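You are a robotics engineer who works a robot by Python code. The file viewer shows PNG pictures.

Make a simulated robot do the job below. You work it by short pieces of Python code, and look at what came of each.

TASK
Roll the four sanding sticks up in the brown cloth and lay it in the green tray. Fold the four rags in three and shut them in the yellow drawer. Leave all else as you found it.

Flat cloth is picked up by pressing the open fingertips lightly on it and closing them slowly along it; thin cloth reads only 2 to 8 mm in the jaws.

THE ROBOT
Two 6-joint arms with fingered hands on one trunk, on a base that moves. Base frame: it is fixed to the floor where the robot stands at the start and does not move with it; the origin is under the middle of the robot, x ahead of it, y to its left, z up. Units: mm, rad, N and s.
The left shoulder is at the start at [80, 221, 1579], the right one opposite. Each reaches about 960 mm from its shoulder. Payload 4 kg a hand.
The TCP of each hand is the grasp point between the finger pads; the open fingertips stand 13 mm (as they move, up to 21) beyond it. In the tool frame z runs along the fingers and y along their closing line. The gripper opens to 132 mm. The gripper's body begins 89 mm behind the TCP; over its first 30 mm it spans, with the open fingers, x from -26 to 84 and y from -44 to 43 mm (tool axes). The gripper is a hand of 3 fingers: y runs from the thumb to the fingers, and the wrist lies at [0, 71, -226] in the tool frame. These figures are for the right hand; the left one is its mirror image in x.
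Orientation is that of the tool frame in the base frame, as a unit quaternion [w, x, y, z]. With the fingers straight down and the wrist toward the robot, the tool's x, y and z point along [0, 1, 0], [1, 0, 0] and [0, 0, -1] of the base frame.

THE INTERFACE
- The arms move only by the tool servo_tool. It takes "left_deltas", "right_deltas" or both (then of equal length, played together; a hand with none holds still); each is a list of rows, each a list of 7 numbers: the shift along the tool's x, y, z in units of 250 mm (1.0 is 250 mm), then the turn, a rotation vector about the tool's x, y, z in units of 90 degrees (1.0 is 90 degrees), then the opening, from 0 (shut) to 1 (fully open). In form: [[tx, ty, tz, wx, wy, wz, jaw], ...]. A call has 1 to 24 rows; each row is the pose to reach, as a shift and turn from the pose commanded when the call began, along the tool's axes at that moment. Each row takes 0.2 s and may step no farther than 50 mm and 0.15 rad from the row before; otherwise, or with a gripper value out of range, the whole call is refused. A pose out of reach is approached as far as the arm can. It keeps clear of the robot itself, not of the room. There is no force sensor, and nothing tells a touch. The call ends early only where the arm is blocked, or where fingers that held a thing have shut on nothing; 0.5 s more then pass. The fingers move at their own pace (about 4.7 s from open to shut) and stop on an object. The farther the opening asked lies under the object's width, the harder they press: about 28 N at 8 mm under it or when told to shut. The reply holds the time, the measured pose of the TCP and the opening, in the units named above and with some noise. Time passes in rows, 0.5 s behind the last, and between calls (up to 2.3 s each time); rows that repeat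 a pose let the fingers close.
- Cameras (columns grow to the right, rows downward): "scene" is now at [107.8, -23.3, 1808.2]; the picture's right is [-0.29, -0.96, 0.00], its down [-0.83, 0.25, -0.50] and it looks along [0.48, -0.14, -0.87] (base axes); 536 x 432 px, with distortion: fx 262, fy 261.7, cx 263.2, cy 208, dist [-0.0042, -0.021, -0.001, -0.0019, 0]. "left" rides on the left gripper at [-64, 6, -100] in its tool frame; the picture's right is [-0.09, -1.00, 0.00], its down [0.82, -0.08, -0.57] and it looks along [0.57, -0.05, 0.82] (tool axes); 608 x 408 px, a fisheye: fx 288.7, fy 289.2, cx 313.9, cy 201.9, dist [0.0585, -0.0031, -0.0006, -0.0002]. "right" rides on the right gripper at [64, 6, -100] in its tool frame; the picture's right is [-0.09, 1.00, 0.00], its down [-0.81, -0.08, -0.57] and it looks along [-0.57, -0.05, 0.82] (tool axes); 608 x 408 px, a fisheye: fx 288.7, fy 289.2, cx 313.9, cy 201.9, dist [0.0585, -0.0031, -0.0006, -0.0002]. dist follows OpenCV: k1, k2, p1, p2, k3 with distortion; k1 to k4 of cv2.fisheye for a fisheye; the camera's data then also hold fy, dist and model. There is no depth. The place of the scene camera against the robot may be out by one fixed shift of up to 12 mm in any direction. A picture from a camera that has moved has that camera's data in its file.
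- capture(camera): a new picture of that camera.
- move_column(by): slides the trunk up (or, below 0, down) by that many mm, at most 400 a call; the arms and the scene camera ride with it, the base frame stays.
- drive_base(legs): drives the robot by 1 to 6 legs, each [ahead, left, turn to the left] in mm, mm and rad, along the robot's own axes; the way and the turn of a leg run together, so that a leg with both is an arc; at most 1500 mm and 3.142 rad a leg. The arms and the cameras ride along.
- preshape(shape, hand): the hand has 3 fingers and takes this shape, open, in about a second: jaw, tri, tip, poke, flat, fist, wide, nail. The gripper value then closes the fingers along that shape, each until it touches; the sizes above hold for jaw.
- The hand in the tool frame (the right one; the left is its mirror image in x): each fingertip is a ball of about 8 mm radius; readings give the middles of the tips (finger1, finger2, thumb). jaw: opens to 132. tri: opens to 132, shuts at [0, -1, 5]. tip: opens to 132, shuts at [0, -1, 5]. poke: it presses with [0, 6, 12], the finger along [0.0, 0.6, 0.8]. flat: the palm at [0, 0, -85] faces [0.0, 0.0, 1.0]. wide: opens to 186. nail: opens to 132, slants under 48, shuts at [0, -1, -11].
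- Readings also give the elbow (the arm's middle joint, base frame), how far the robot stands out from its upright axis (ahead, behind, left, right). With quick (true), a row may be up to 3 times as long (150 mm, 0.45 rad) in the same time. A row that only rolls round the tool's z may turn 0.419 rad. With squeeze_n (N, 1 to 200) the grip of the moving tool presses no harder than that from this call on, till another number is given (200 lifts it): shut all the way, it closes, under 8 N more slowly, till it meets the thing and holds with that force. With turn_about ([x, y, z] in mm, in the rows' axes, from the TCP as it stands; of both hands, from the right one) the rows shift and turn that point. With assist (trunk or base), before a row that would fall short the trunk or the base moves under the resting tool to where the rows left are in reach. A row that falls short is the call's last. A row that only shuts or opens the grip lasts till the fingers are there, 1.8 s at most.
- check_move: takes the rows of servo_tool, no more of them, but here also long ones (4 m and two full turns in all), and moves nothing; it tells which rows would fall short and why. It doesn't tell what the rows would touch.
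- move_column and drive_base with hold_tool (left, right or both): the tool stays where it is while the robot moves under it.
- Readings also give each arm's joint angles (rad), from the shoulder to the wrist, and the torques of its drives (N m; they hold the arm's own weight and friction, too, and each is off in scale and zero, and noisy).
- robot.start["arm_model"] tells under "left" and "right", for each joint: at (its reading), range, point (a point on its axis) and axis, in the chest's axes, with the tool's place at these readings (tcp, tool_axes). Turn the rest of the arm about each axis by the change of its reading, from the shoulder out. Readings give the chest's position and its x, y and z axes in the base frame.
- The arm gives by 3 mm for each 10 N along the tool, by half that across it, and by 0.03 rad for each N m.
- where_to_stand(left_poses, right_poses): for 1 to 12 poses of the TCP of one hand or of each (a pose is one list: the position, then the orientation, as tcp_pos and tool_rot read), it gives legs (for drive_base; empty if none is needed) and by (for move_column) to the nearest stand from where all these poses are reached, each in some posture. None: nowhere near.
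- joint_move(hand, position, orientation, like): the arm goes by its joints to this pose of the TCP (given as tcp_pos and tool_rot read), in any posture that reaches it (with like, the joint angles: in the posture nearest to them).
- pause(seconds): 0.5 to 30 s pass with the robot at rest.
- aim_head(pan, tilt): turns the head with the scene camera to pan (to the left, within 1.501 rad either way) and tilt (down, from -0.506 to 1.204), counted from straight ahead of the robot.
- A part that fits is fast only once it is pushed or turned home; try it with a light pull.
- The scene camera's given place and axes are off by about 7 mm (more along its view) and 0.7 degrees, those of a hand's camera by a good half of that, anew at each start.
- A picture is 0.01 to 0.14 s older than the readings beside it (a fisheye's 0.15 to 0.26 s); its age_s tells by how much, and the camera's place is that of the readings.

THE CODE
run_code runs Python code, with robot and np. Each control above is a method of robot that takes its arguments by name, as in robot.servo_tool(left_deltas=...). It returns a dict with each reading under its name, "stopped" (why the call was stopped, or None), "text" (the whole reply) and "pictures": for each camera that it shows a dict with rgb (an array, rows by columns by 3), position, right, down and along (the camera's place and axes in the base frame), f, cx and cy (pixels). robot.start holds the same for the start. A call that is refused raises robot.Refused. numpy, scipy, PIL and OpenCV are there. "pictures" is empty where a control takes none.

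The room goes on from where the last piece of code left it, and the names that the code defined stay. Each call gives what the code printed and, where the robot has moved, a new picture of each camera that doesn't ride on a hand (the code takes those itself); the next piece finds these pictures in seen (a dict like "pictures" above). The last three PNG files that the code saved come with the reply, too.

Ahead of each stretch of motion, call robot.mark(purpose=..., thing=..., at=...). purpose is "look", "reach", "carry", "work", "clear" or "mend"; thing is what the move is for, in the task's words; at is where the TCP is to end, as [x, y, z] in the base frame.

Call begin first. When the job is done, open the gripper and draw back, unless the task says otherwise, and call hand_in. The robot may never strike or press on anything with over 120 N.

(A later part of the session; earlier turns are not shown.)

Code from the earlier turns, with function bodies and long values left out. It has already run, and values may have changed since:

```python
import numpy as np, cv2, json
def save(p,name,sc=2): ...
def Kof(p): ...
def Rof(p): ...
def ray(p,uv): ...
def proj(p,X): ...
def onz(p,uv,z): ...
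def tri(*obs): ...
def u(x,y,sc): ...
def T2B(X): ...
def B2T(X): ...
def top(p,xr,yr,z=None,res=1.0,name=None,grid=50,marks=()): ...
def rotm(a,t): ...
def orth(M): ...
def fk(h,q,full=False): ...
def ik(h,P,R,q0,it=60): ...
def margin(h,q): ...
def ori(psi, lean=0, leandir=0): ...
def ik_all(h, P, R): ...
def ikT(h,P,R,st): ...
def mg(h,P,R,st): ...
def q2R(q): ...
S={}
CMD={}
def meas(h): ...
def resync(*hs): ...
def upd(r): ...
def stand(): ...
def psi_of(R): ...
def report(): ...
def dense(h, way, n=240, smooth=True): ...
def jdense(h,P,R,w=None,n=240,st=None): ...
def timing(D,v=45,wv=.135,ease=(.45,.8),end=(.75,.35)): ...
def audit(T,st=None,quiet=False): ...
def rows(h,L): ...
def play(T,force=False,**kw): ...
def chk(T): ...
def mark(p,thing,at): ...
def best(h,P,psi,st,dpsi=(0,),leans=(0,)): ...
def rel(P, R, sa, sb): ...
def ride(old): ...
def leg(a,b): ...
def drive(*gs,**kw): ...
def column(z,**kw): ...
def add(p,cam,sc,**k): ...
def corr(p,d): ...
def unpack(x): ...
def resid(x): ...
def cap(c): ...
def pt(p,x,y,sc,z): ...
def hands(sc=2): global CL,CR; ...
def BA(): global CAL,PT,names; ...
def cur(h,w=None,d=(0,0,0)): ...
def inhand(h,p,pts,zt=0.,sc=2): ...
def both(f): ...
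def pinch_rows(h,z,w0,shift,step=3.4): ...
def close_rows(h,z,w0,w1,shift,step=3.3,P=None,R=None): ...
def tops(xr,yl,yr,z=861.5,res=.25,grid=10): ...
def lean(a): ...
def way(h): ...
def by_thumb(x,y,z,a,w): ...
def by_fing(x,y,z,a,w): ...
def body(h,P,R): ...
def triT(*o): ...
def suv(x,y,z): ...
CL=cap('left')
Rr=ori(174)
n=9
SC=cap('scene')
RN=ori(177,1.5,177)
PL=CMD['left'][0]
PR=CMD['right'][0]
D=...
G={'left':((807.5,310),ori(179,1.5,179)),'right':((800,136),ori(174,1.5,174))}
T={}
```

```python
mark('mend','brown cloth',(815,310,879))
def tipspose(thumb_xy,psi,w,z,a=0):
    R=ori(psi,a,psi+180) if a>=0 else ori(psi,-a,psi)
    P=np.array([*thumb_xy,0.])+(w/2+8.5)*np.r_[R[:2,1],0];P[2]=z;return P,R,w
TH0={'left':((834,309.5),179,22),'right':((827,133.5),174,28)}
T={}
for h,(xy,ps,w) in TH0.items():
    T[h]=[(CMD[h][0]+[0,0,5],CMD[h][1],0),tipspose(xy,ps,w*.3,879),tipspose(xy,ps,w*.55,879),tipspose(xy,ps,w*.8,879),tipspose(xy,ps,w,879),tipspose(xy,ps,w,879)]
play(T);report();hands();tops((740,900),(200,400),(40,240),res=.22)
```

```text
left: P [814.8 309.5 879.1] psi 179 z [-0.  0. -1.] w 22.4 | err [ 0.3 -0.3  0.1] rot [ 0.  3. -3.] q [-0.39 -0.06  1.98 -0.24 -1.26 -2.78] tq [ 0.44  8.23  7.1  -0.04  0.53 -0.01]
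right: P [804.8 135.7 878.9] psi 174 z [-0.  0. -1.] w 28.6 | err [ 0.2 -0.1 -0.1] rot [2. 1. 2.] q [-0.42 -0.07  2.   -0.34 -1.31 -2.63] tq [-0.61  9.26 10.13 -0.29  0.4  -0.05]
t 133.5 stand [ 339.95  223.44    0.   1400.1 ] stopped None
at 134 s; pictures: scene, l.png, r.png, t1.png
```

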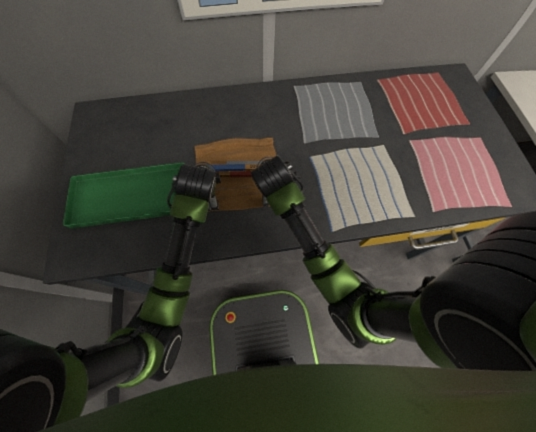

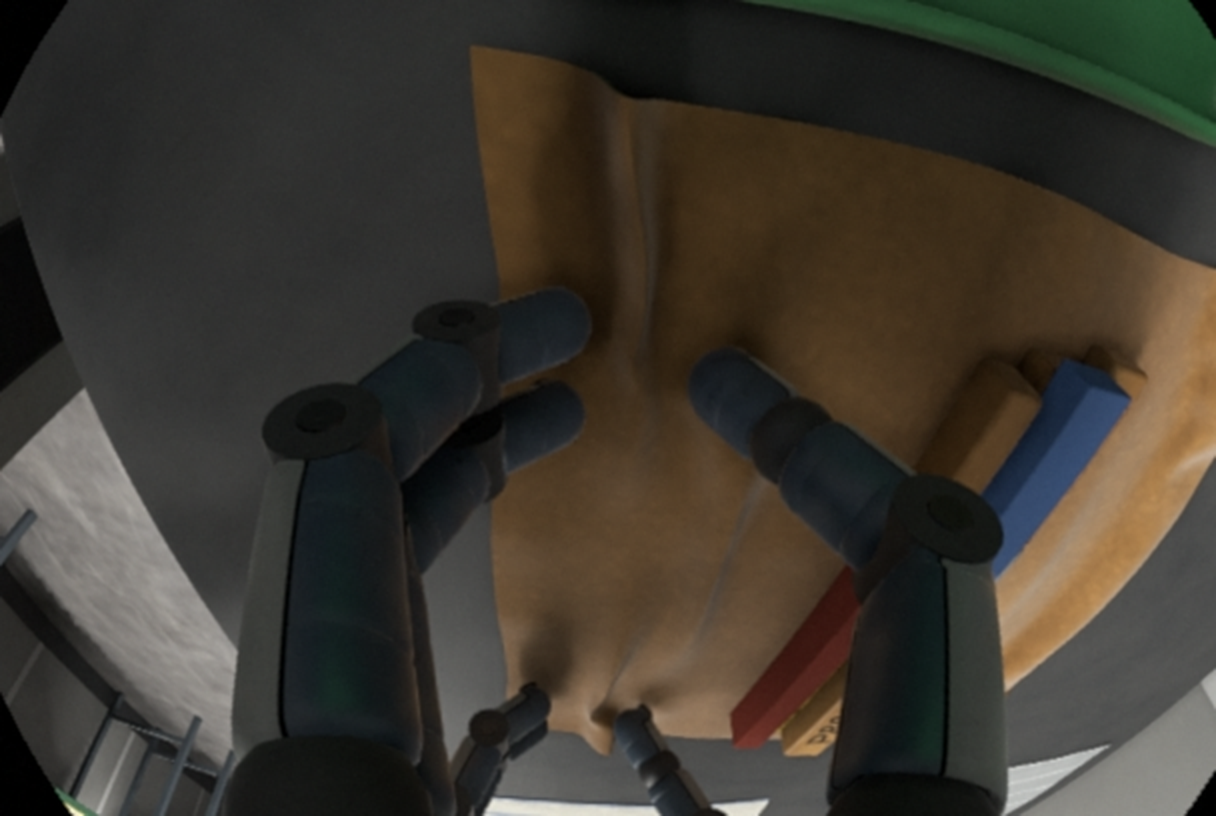

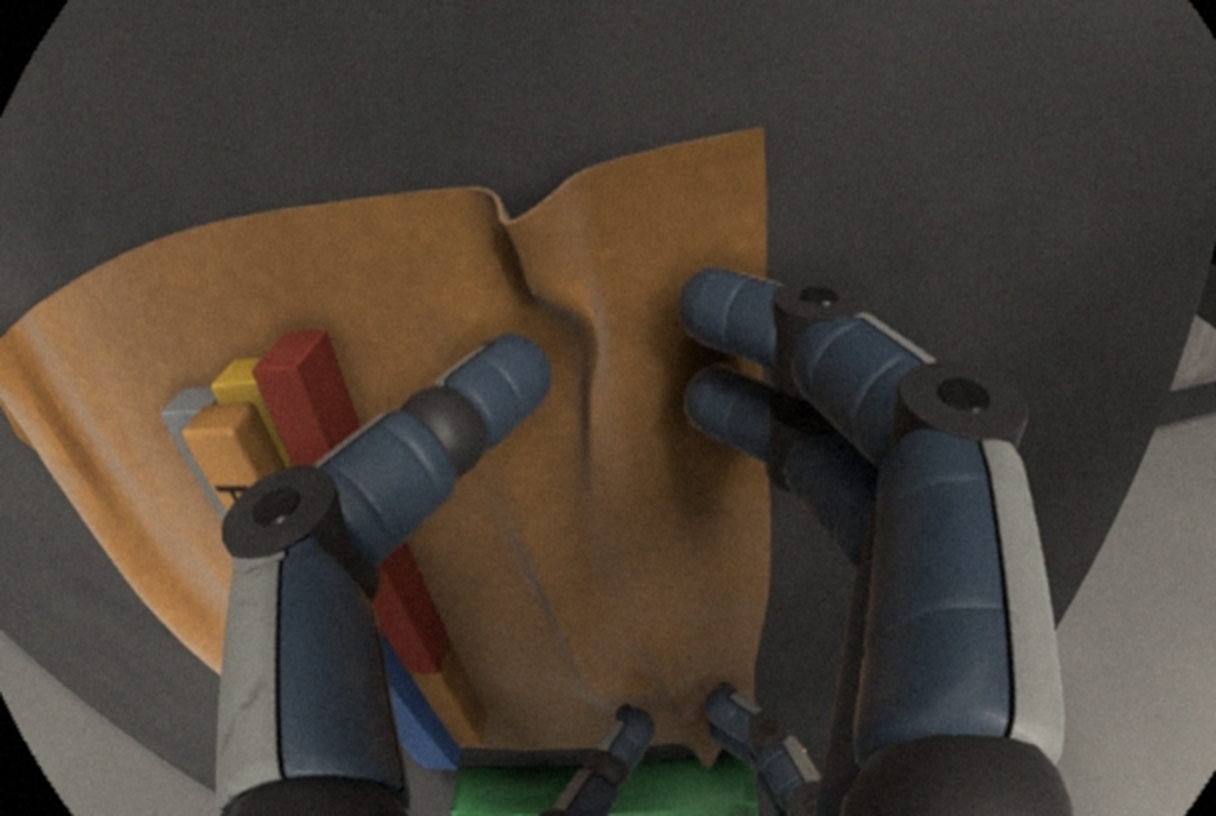

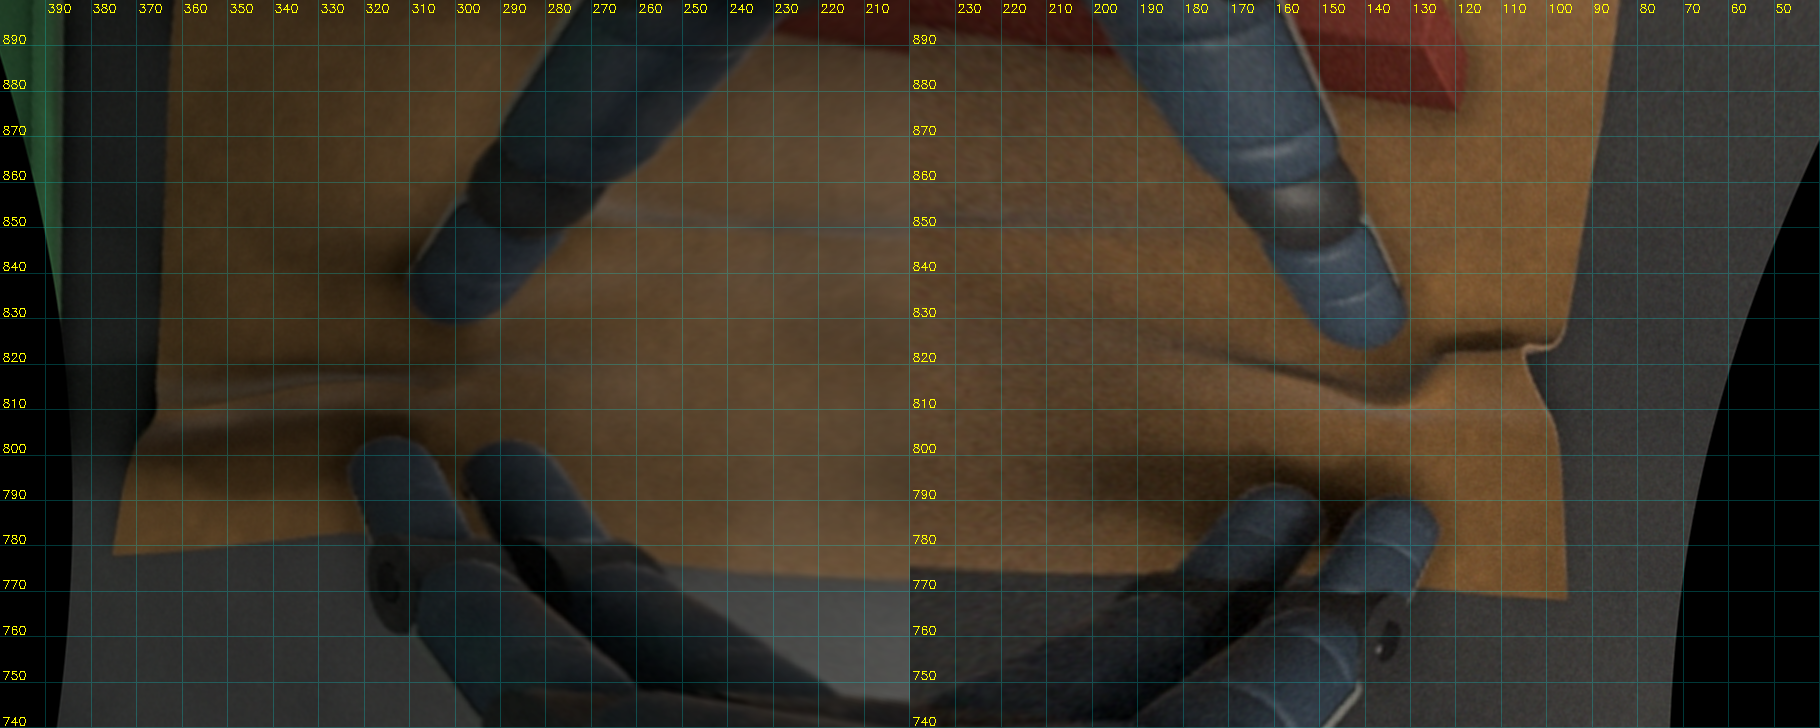

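```python
mark('reach','brown cloth',(822,310,871))
TH0={'left':((831,309.5),177,31),'right':((822,133.5),177,32)}
T={}
for h,(xy,ps,w) in TH0.items():
    T[h]=[tipspose(xy,ps,w,z_) for z_ in(879,878.5,874,871.5,870.7)]
    n=9;T[h]+=[tipspose(xy,ps,w*(1-(i+1)/n),870.7+max(0,i-5)*.4) for i in range(n)];T[h].append(T[h][-1])
play(T,squeeze_n=25);report();print(S['left_fingertips'],S['right_fingertips']);hands();tops((740,900),(200,400),(40,240),res=.22)
```

```text
left: P [822.  309.5 872.9] psi 177 z [-0. -0. -1.] w 6.8 | err [-0.5 -0.4  1. ] rot [-3.  0. -1.] q [-0.38 -0.04  1.95 -0.22 -1.23 -2.82] tq [ 0.23  8.11  6.36 -0.36  0.43 -0.02]
right: P [813.4 134.  872.3] psi 177 z [-0.  0. -1.] w 5.7 | err [-0.1  0.1  0.4] rot [2. 4. 2.] q [-0.39 -0.06  1.96 -0.29 -1.27 -2.7 ] tq [ 0.64  8.66  8.67 -0.58  0.35 -0.16]
t 136.8 stand [ 339.52  223.32    0.   1400.1 ] stopped None
[[-12.0, 6.8, 2.9], [11.8, 7.4, 3.1], [0.6, -3.0, -0.7]] [[12.3, 4.9, 3.6], [-12.1, 4.5, 2.3], [-0.2, -3.7, -0.4]]
at 138 s; pictures: scene, l.png, r.png, t1.png
```

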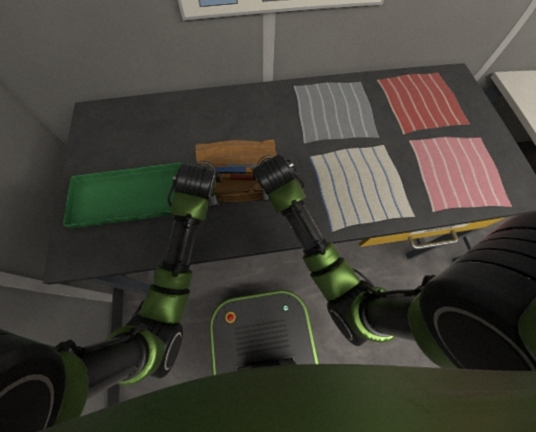

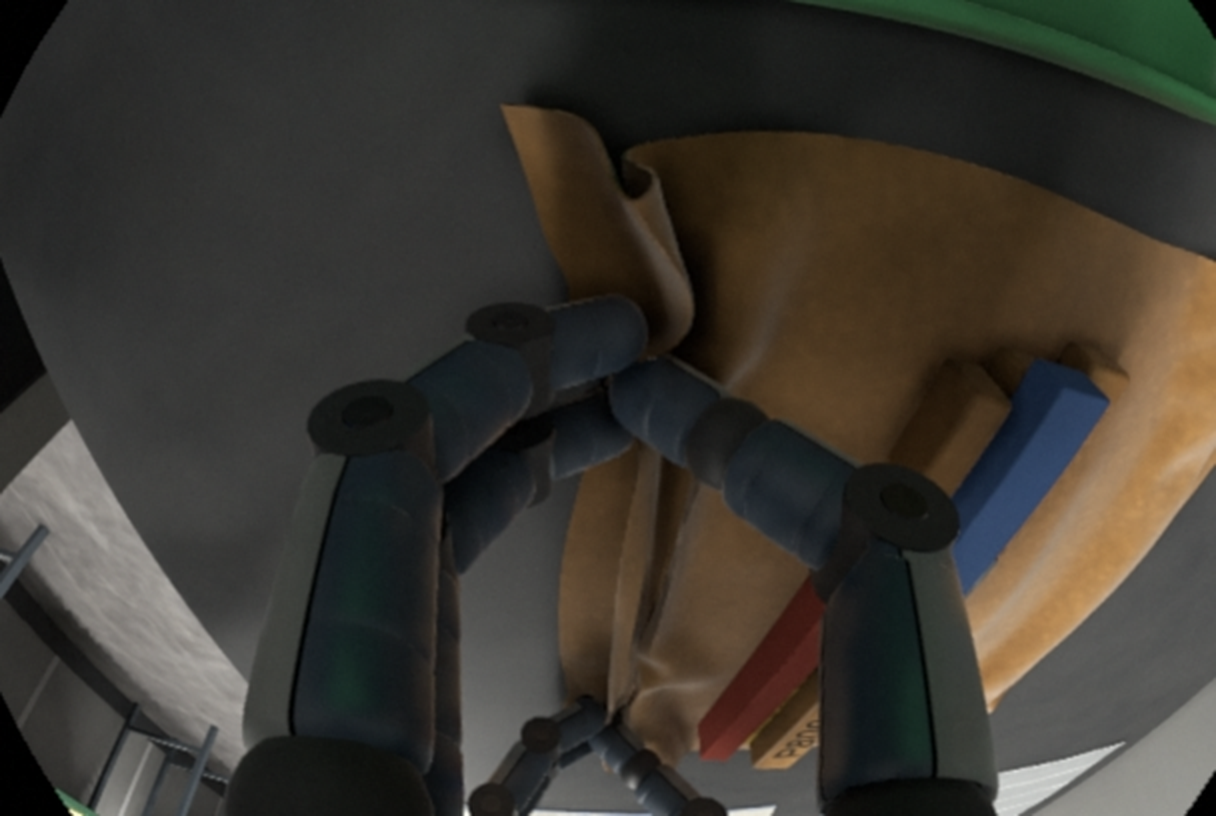

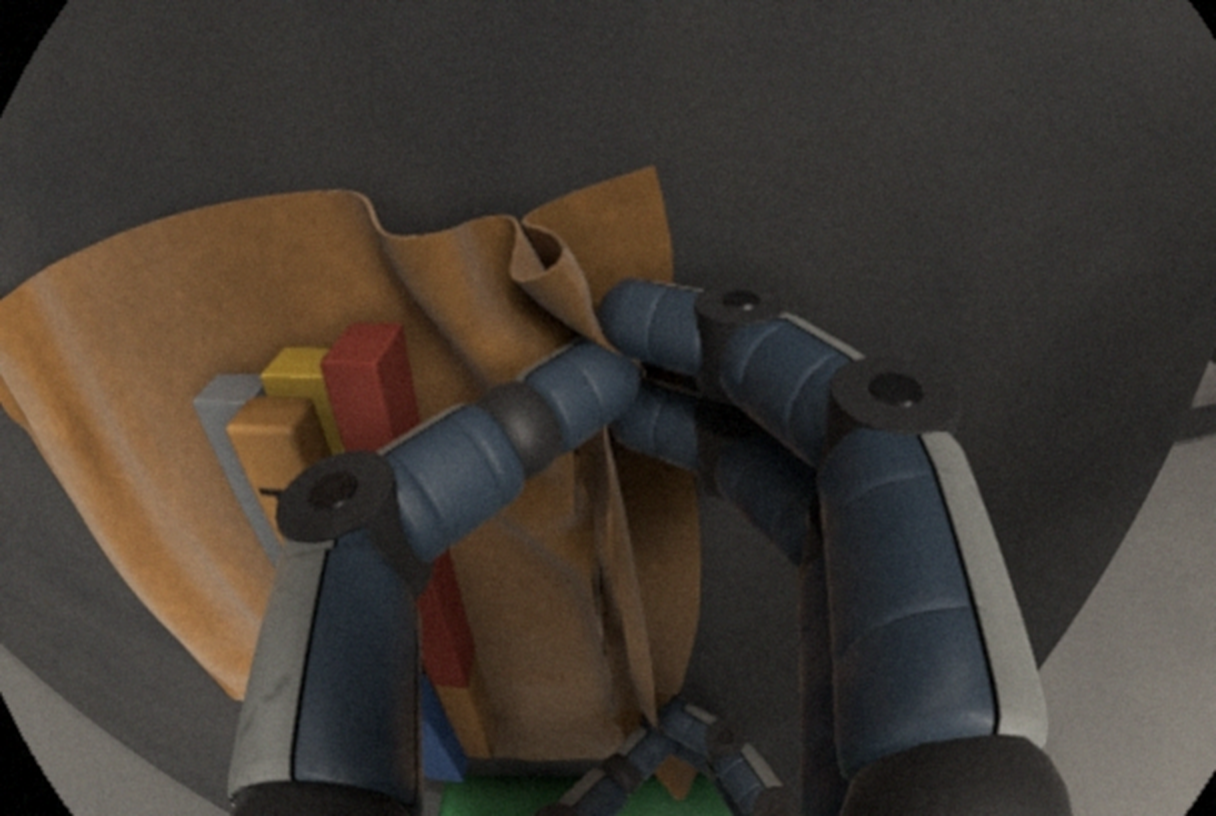

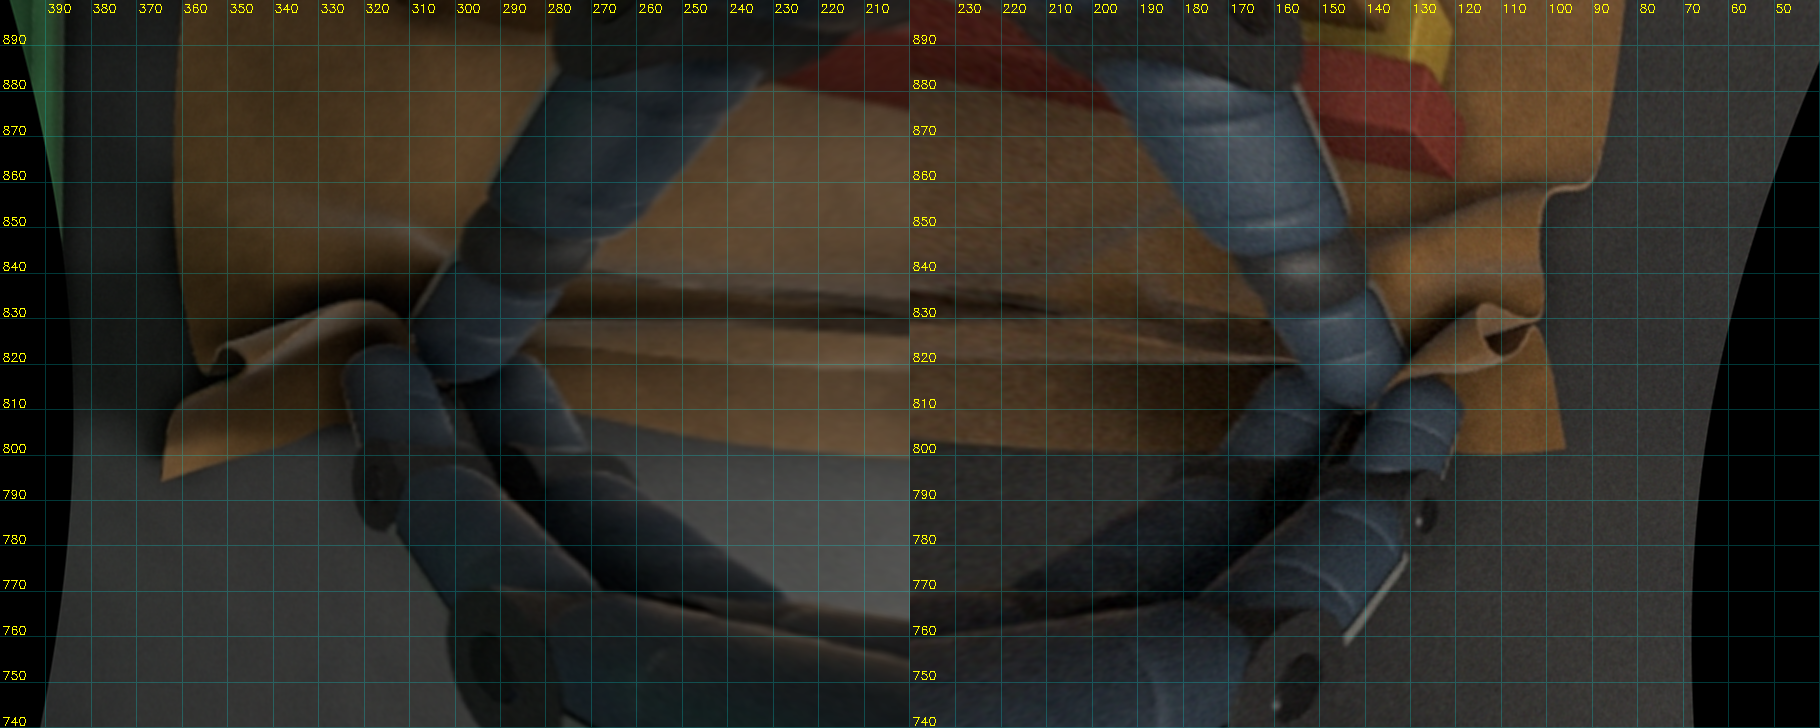

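```python
mark('work','brown cloth',(949,302,894))
NF={'left':895,'right':864}
def way(h):
    y=CMD[h][0][1];o=[]
    for i,(u_,z_,a) in enumerate(((-58 if h=='left' else -44,897,0),(-33 if h=='left' else -27,918,3),(-4,928,8),(25,921,14),(44,906,19),(53,895,22))):
        o.append(((NF[h]+u_,y-8*(i+1)/6,z_),ori(176,a,176),0))
    return [w+(t,) for w,t in zip(o,(1,2.1,3.2,4.2,5.1,5.7))]
T=timing(both(lambda h:dense(h,way(h))),v=20);audit(T)
play(T);report();hands();SC=cap('scene');save(SC['rgb'][110:240,160:320],'c.png',8)
```

```text
left 10 rows; margin 0.04 at 9 [-0.26  0.54  1.23 -0.06 -1.46 -2.96] max joint step 0.15 elbow min 1.23
right 10 rows; margin 0.15 at 9 [-0.23  0.44  1.4  -0.09 -1.54 -2.85] max joint step 0.14 elbow min 1.40
left: P [947.2 301.3 895.8] psi 176 z [-0.37  0.03 -0.93] w 6.2 | err [-0.8 -0.7  0.8] rot [ 3. -2. -4.] q [-0.26  0.53  1.26 -0.06 -1.48 -2.96] tq [ 2.09 18.7   6.93 -0.54  0.28 -0.25]
right: P [917.1 126.1 895.6] psi 176 z [-0.37  0.03 -0.93] w 5.7 | err [0.1 0.2 0.6] rot [ 2. -2.  4.] q [-0.23  0.43  1.43 -0.09 -1.55 -2.85] tq [ 2.36 16.65  8.24 -0.72  0.04 -0.34]
t 140.7 stand [ 342.07  223.32    0.   1400.1 ] stopped None
at 143 s; pictures: scene, l.png, r.png, c.png
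```

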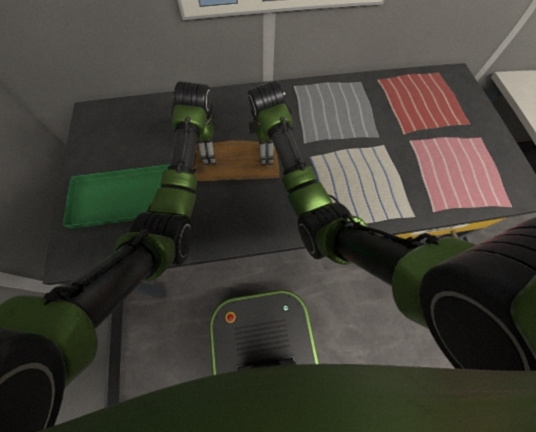

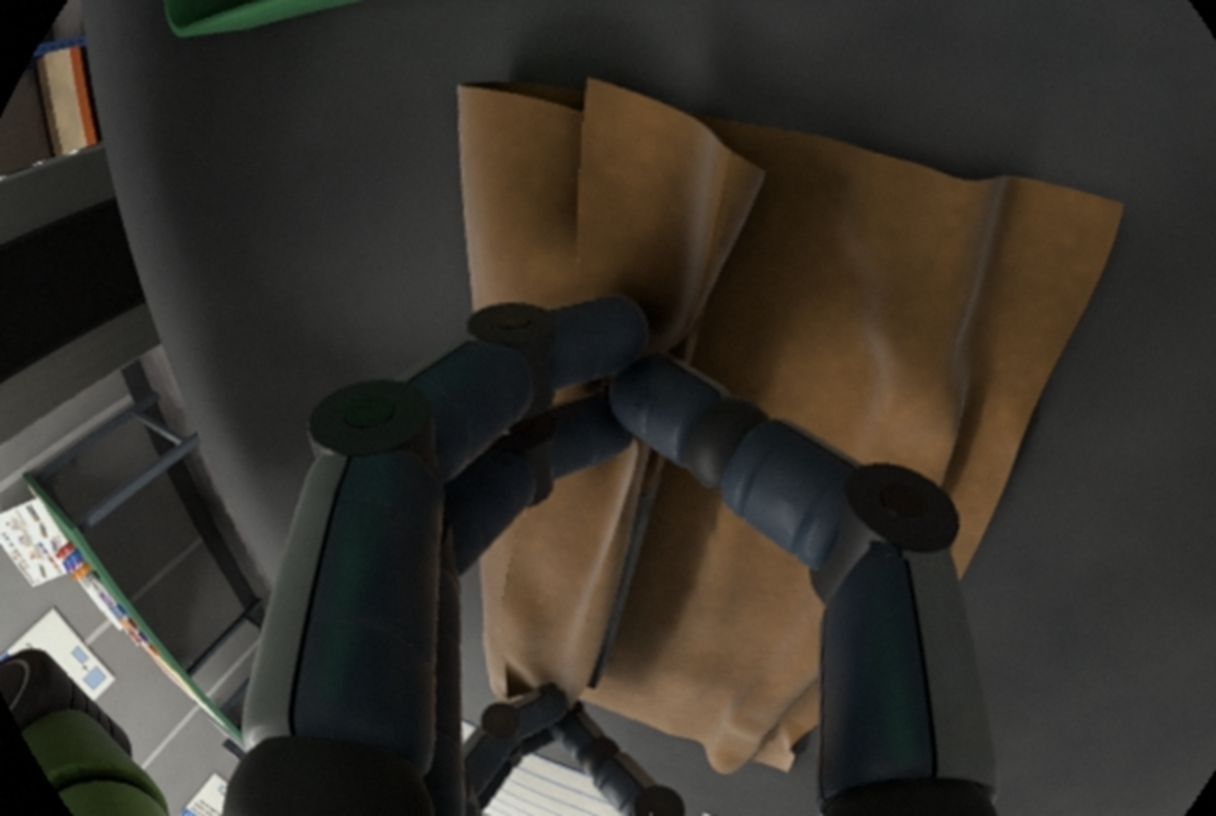

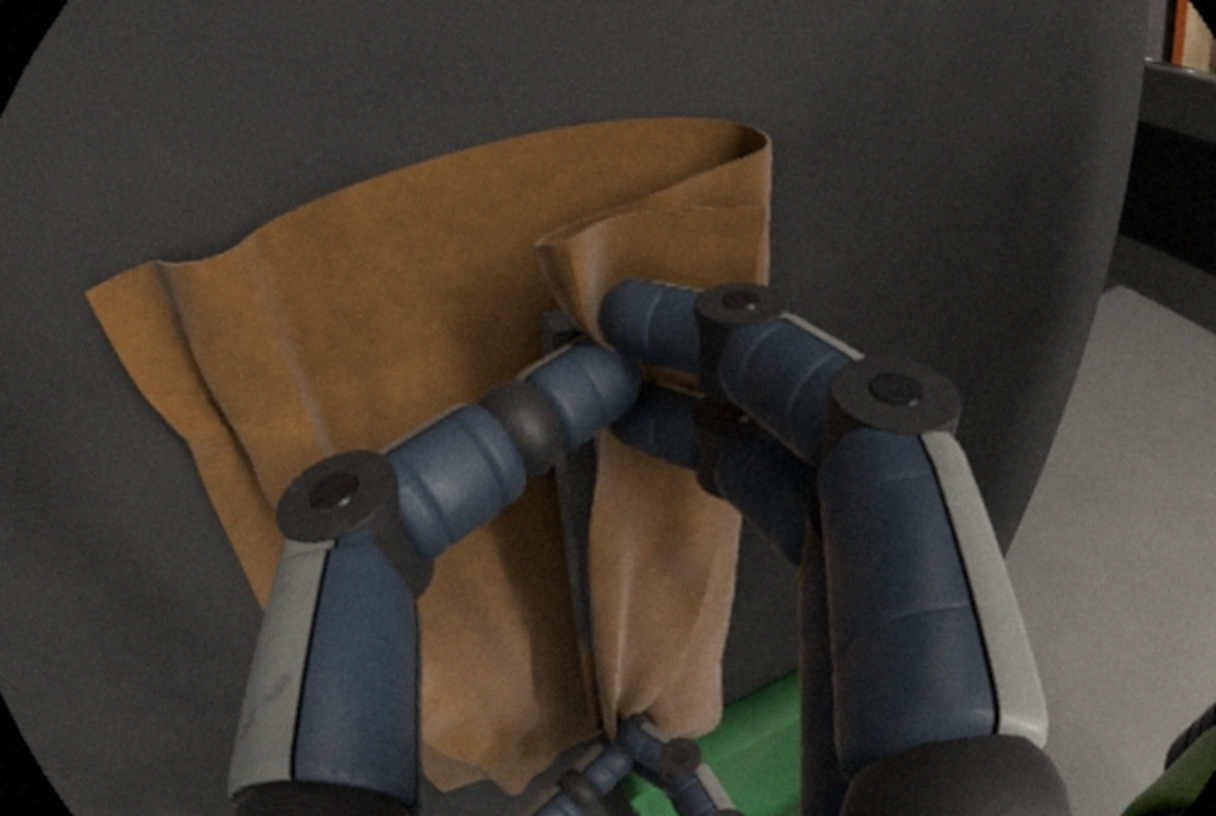

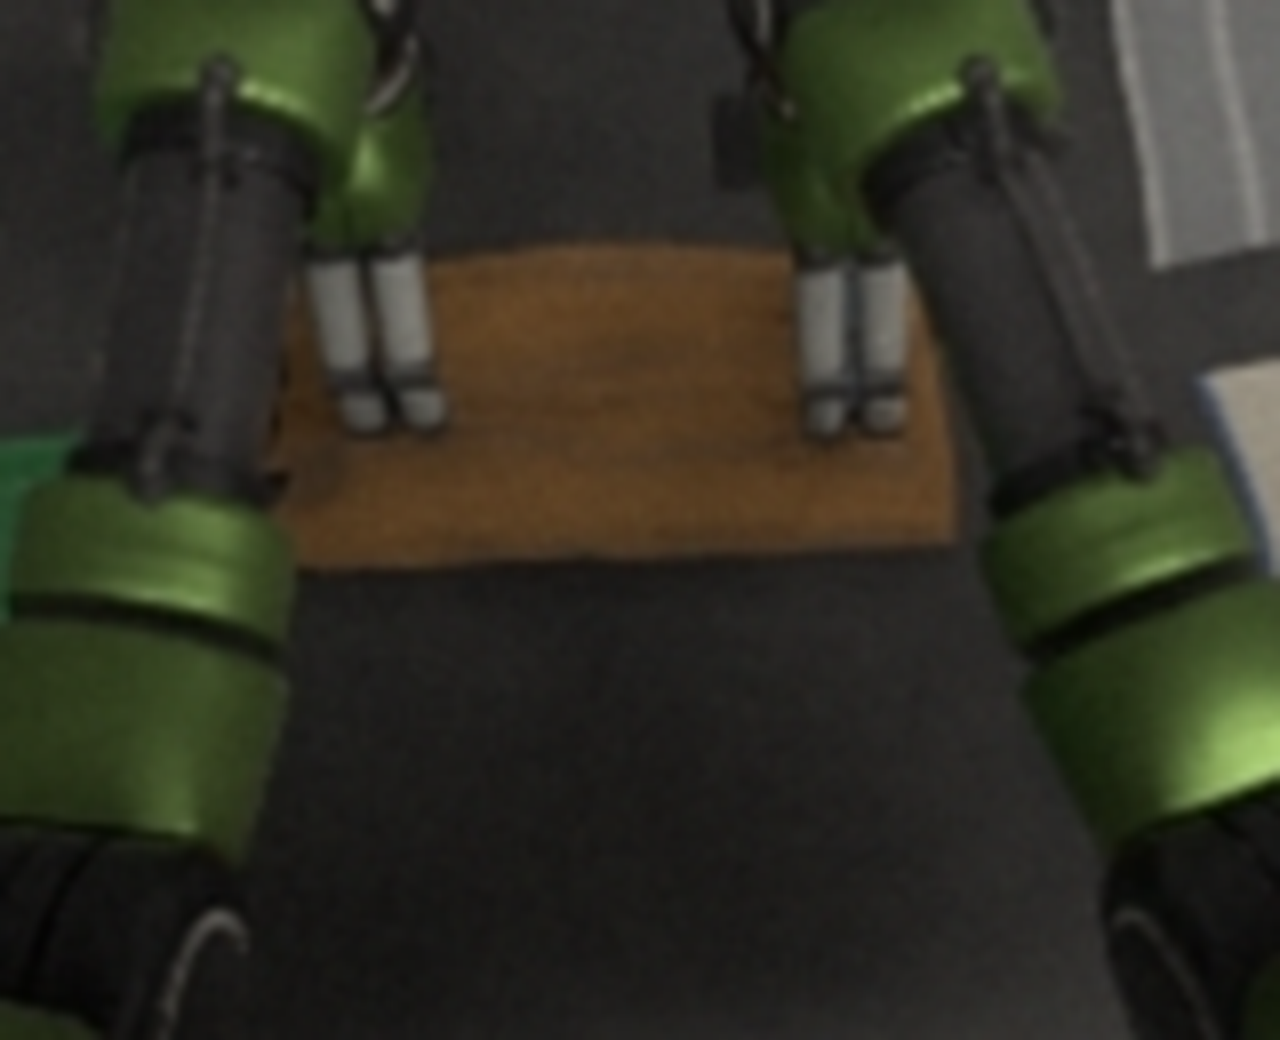

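```python
tops((830,1080),(160,400),(40,280),z=872,res=.27)
print('grey far edge',pt(CR,543,325,2,874),pt(CR,570,560,2,874),pt(CL,655,490,2,874),pt(CL,598,686,2,874))
print('fold',pt(CR,770,140,2,868),pt(CR,768,270,2,872),pt(CR,735,560,2,872),pt(CL,459,88,2,866),pt(CL,470,290,2,872),pt(CL,483,620,2,872))
```

```text
grey far edge [927.16 121.11 874.  ] [938.66 198.96 874.  ] [946.45 253.33 874.  ] [926.14 125.96 874.  ]
fold [860.88  93.72 868.  ] [866.11 126.65 872.  ] [881.33 238.27 872.  ] [886.1  359.35 866.  ] [888.59 304.99 872.  ] [867.03 140.99 872.  ]
at 143 s; pictures: t1.png
```

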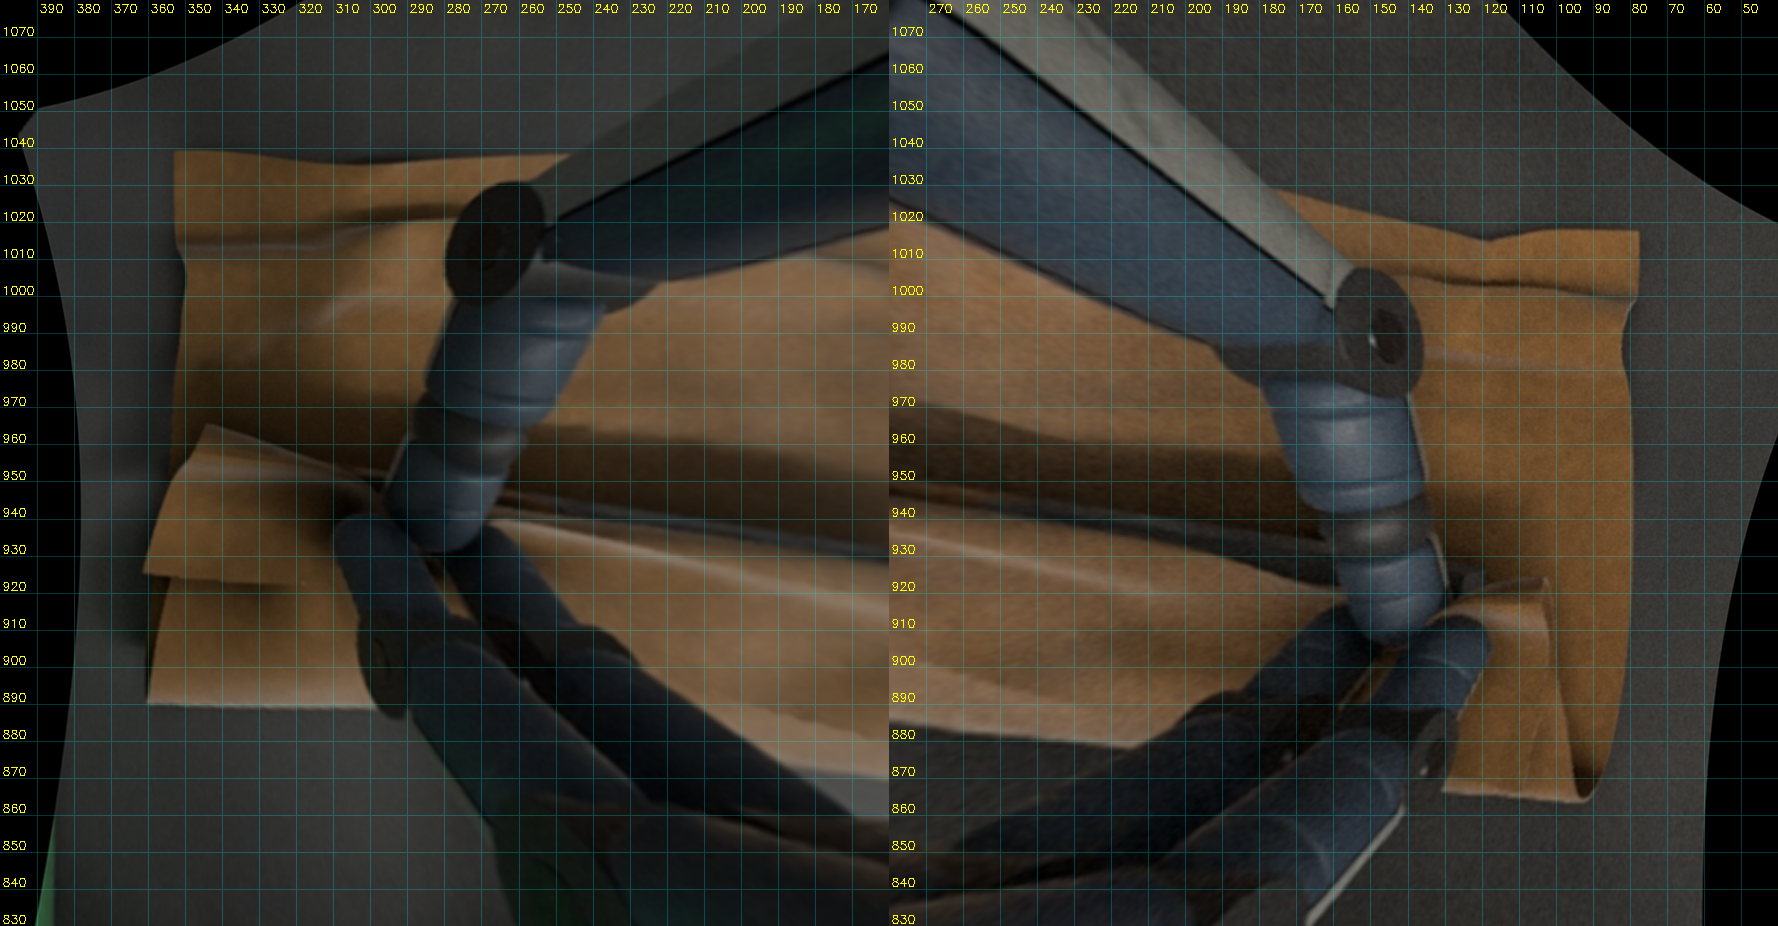

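```python
mark('mend','brown cloth',(800,310,875))
NF={'left':903,'right':877};Y1={'left':308.5,'right':134}
def way(h):
    y=CMD[h][0][1];o=[]
    for i,(u_,z_,a,t) in enumerate(((25,916,16,1),(-8,925,10,2.1),(-42,915,4,3.2),(-68,894,0,4.3),(-79,877,0,5.2))):
        o.append(((NF[h]+u_,y+(Y1[h]-y)*(i+1)/5,z_),ori(176,a,176),0,t))
    return o
T=timing(both(lambda h:dense(h,way(h))),v=24);audit(T)
for h in T:
    P=T[h][-1][0];xy=(P[0]+7,P[1]-.5)
    T[h]+=[tipspose(xy,176,0,873.5)]+[tipspose(xy,176,w,873.5) for w in(8,13,18,23,28,33,37)]+[tipspose(xy,176,40,z_) for z_ in(880,895)]
print(len(T['left']))
play(T);report();hands();SC=cap('scene');tops((740,1000),(160,400),(40,280),z=866,res=.27)
```

```text
left 9 rows; margin 0.05 at 0 [-0.26  0.5   1.32 -0.07 -1.48 -2.95] max joint step 0.15 elbow min 1.32
right 9 rows; margin 0.15 at 0 [-0.24  0.41  1.47 -0.1  -1.55 -2.85] max joint step 0.14 elbow min 1.47
19
left: P [802.4 309.9 894.8] psi 176 z [-0.  0. -1.] w 42.4 | err [-0.2 -0.1 -0.2] rot [ 0.  3. -3.] q [-0.39 -0.08  2.05 -0.21 -1.31 -2.84] tq [ 0.61  8.04  7.55  0.02  0.46 -0.05]
right: P [776.5 135.6 894.9] psi 176 z [ 0. -0. -1.] w 39.8 | err [-0.1  0.1 -0.1] rot [-0. -3.  1.] q [-0.45 -0.13  2.1  -0.33 -1.35 -2.65] tq [ 0.51  7.71 10.12 -0.19  0.31 -0.12]
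t 147.9 stand [ 339.74  223.38    0.   1400.1 ] stopped None
at 148 s; pictures: scene, l.png, r.png, t1.png
```

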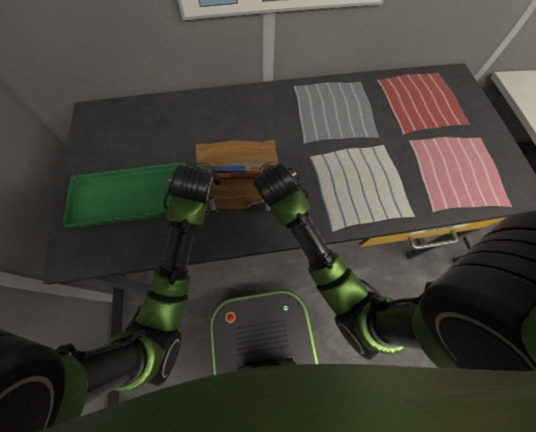

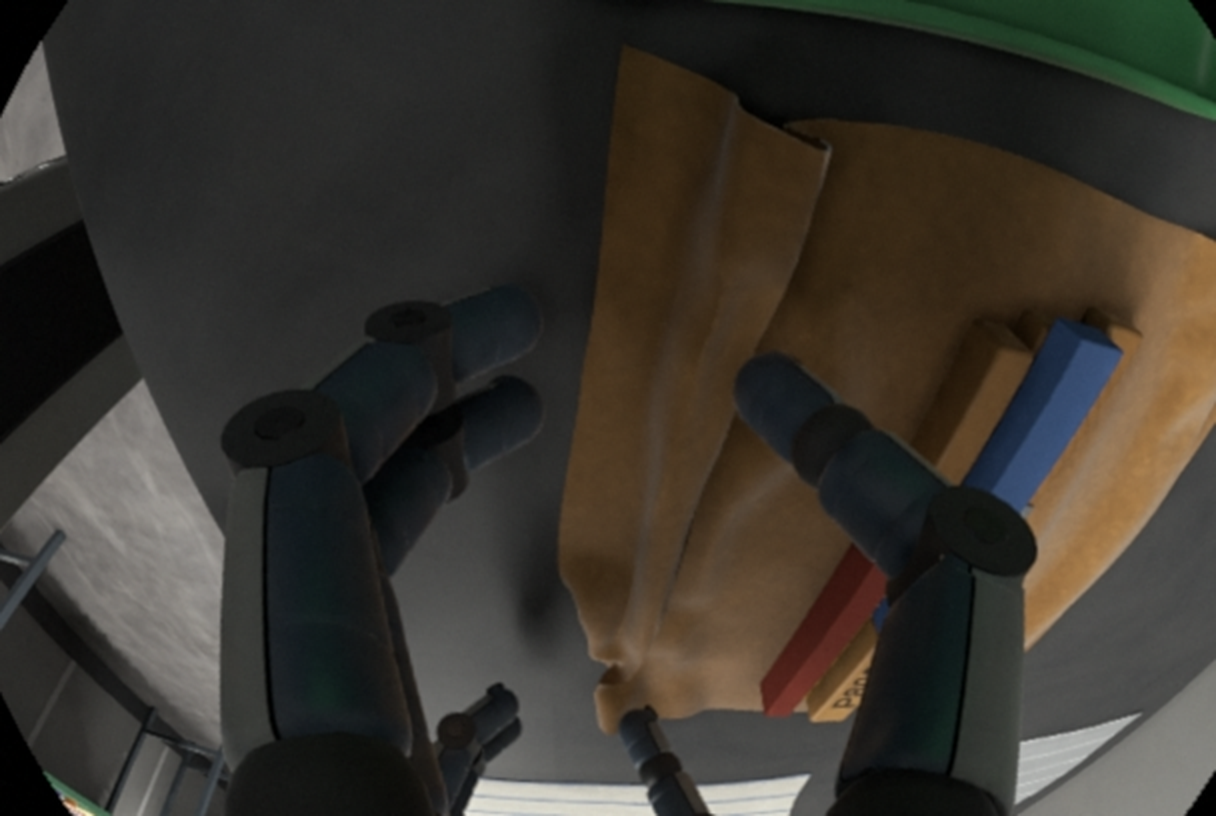

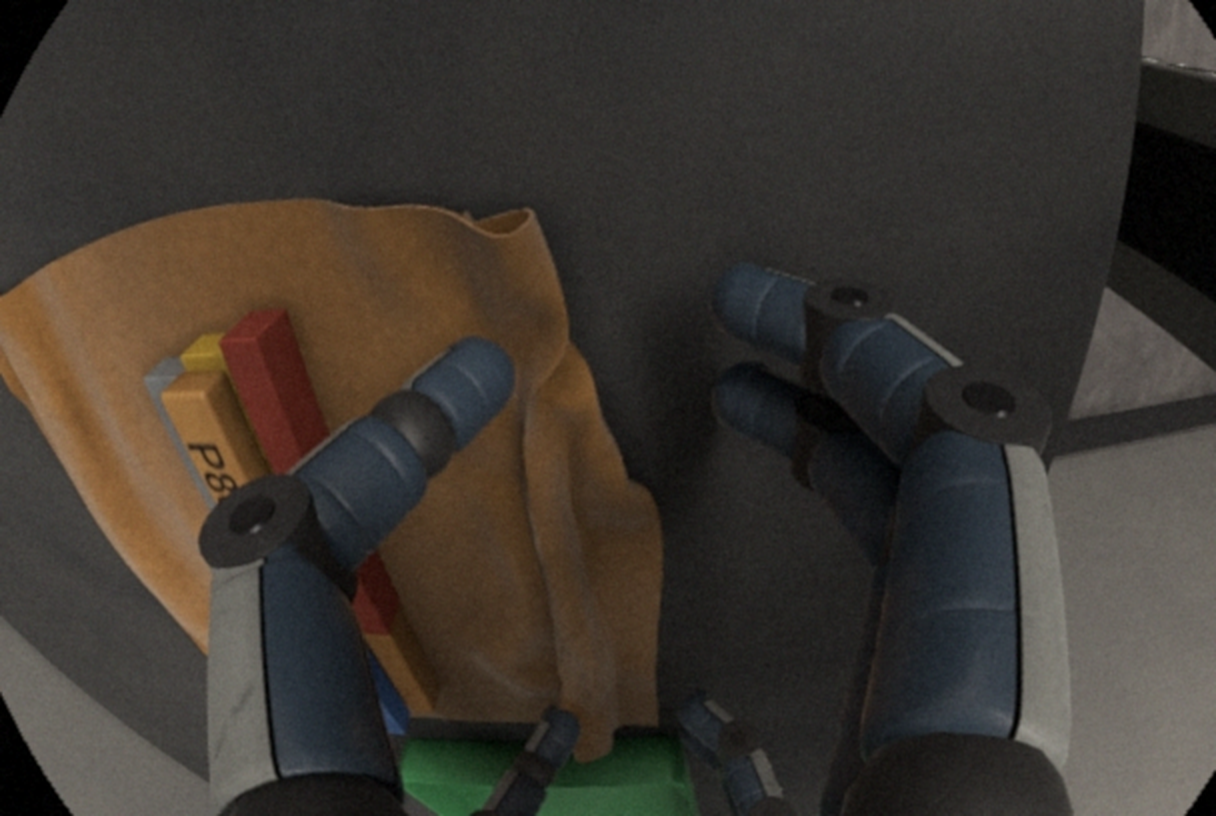

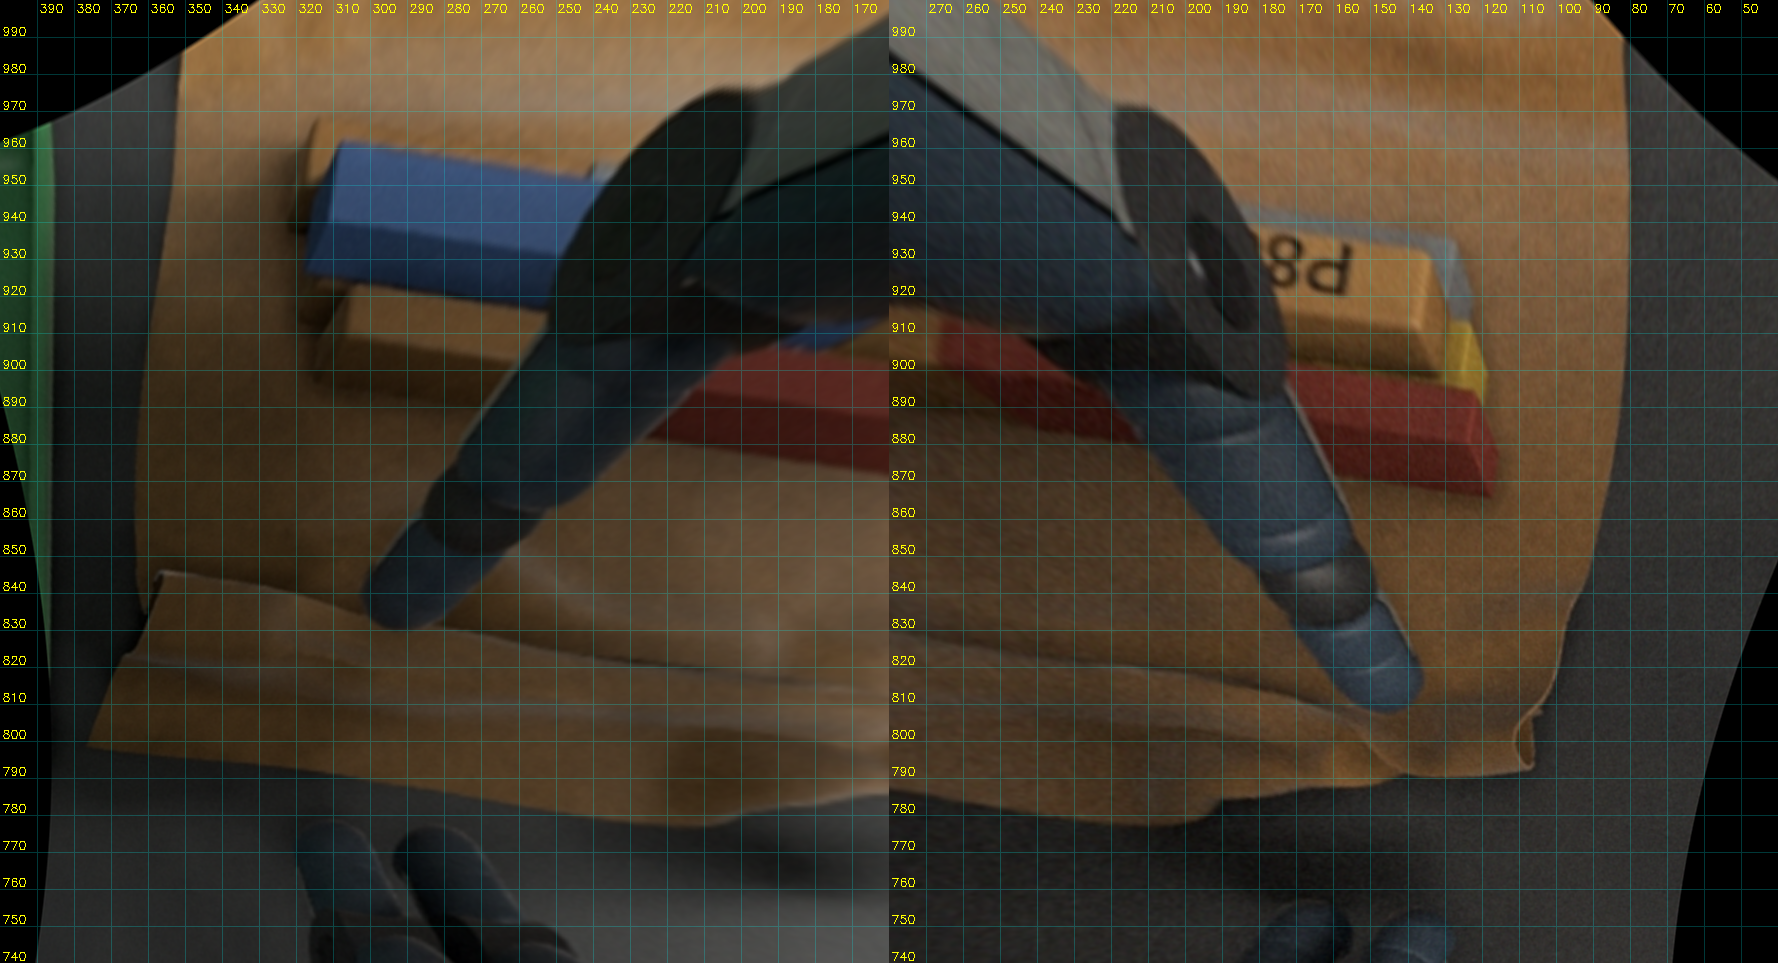

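```python
report()
P=cap('scene'); save(P,'s.png',2)
top(P,(720,1100),(0,450),z=862,res=0.5,name='t.png',grid=50)
hands()
```

```text
left: P [802.4 309.9 894.8] psi 176 z [-0.  0. -1.] w 42.4 | err [-0.2 -0.1 -0.2] rot [ 0.  3. -3.] q [-0.39 -0.08  2.05 -0.21 -1.31 -2.84] tq [ 0.61  8.04  7.55  0.02  0.46 -0.05]
right: P [776.5 135.6 894.9] psi 176 z [ 0. -0. -1.] w 39.8 | err [-0.1  0.1 -0.1] rot [-0. -3.  1.] q [-0.45 -0.13  2.1  -0.33 -1.35 -2.65] tq [ 0.51  7.71 10.12 -0.19  0.31 -0.12]
t 147.9 stand [ 339.74  223.38    0.   1400.1 ] stopped None
at 148 s; pictures: t.png, l.png, r.png
```

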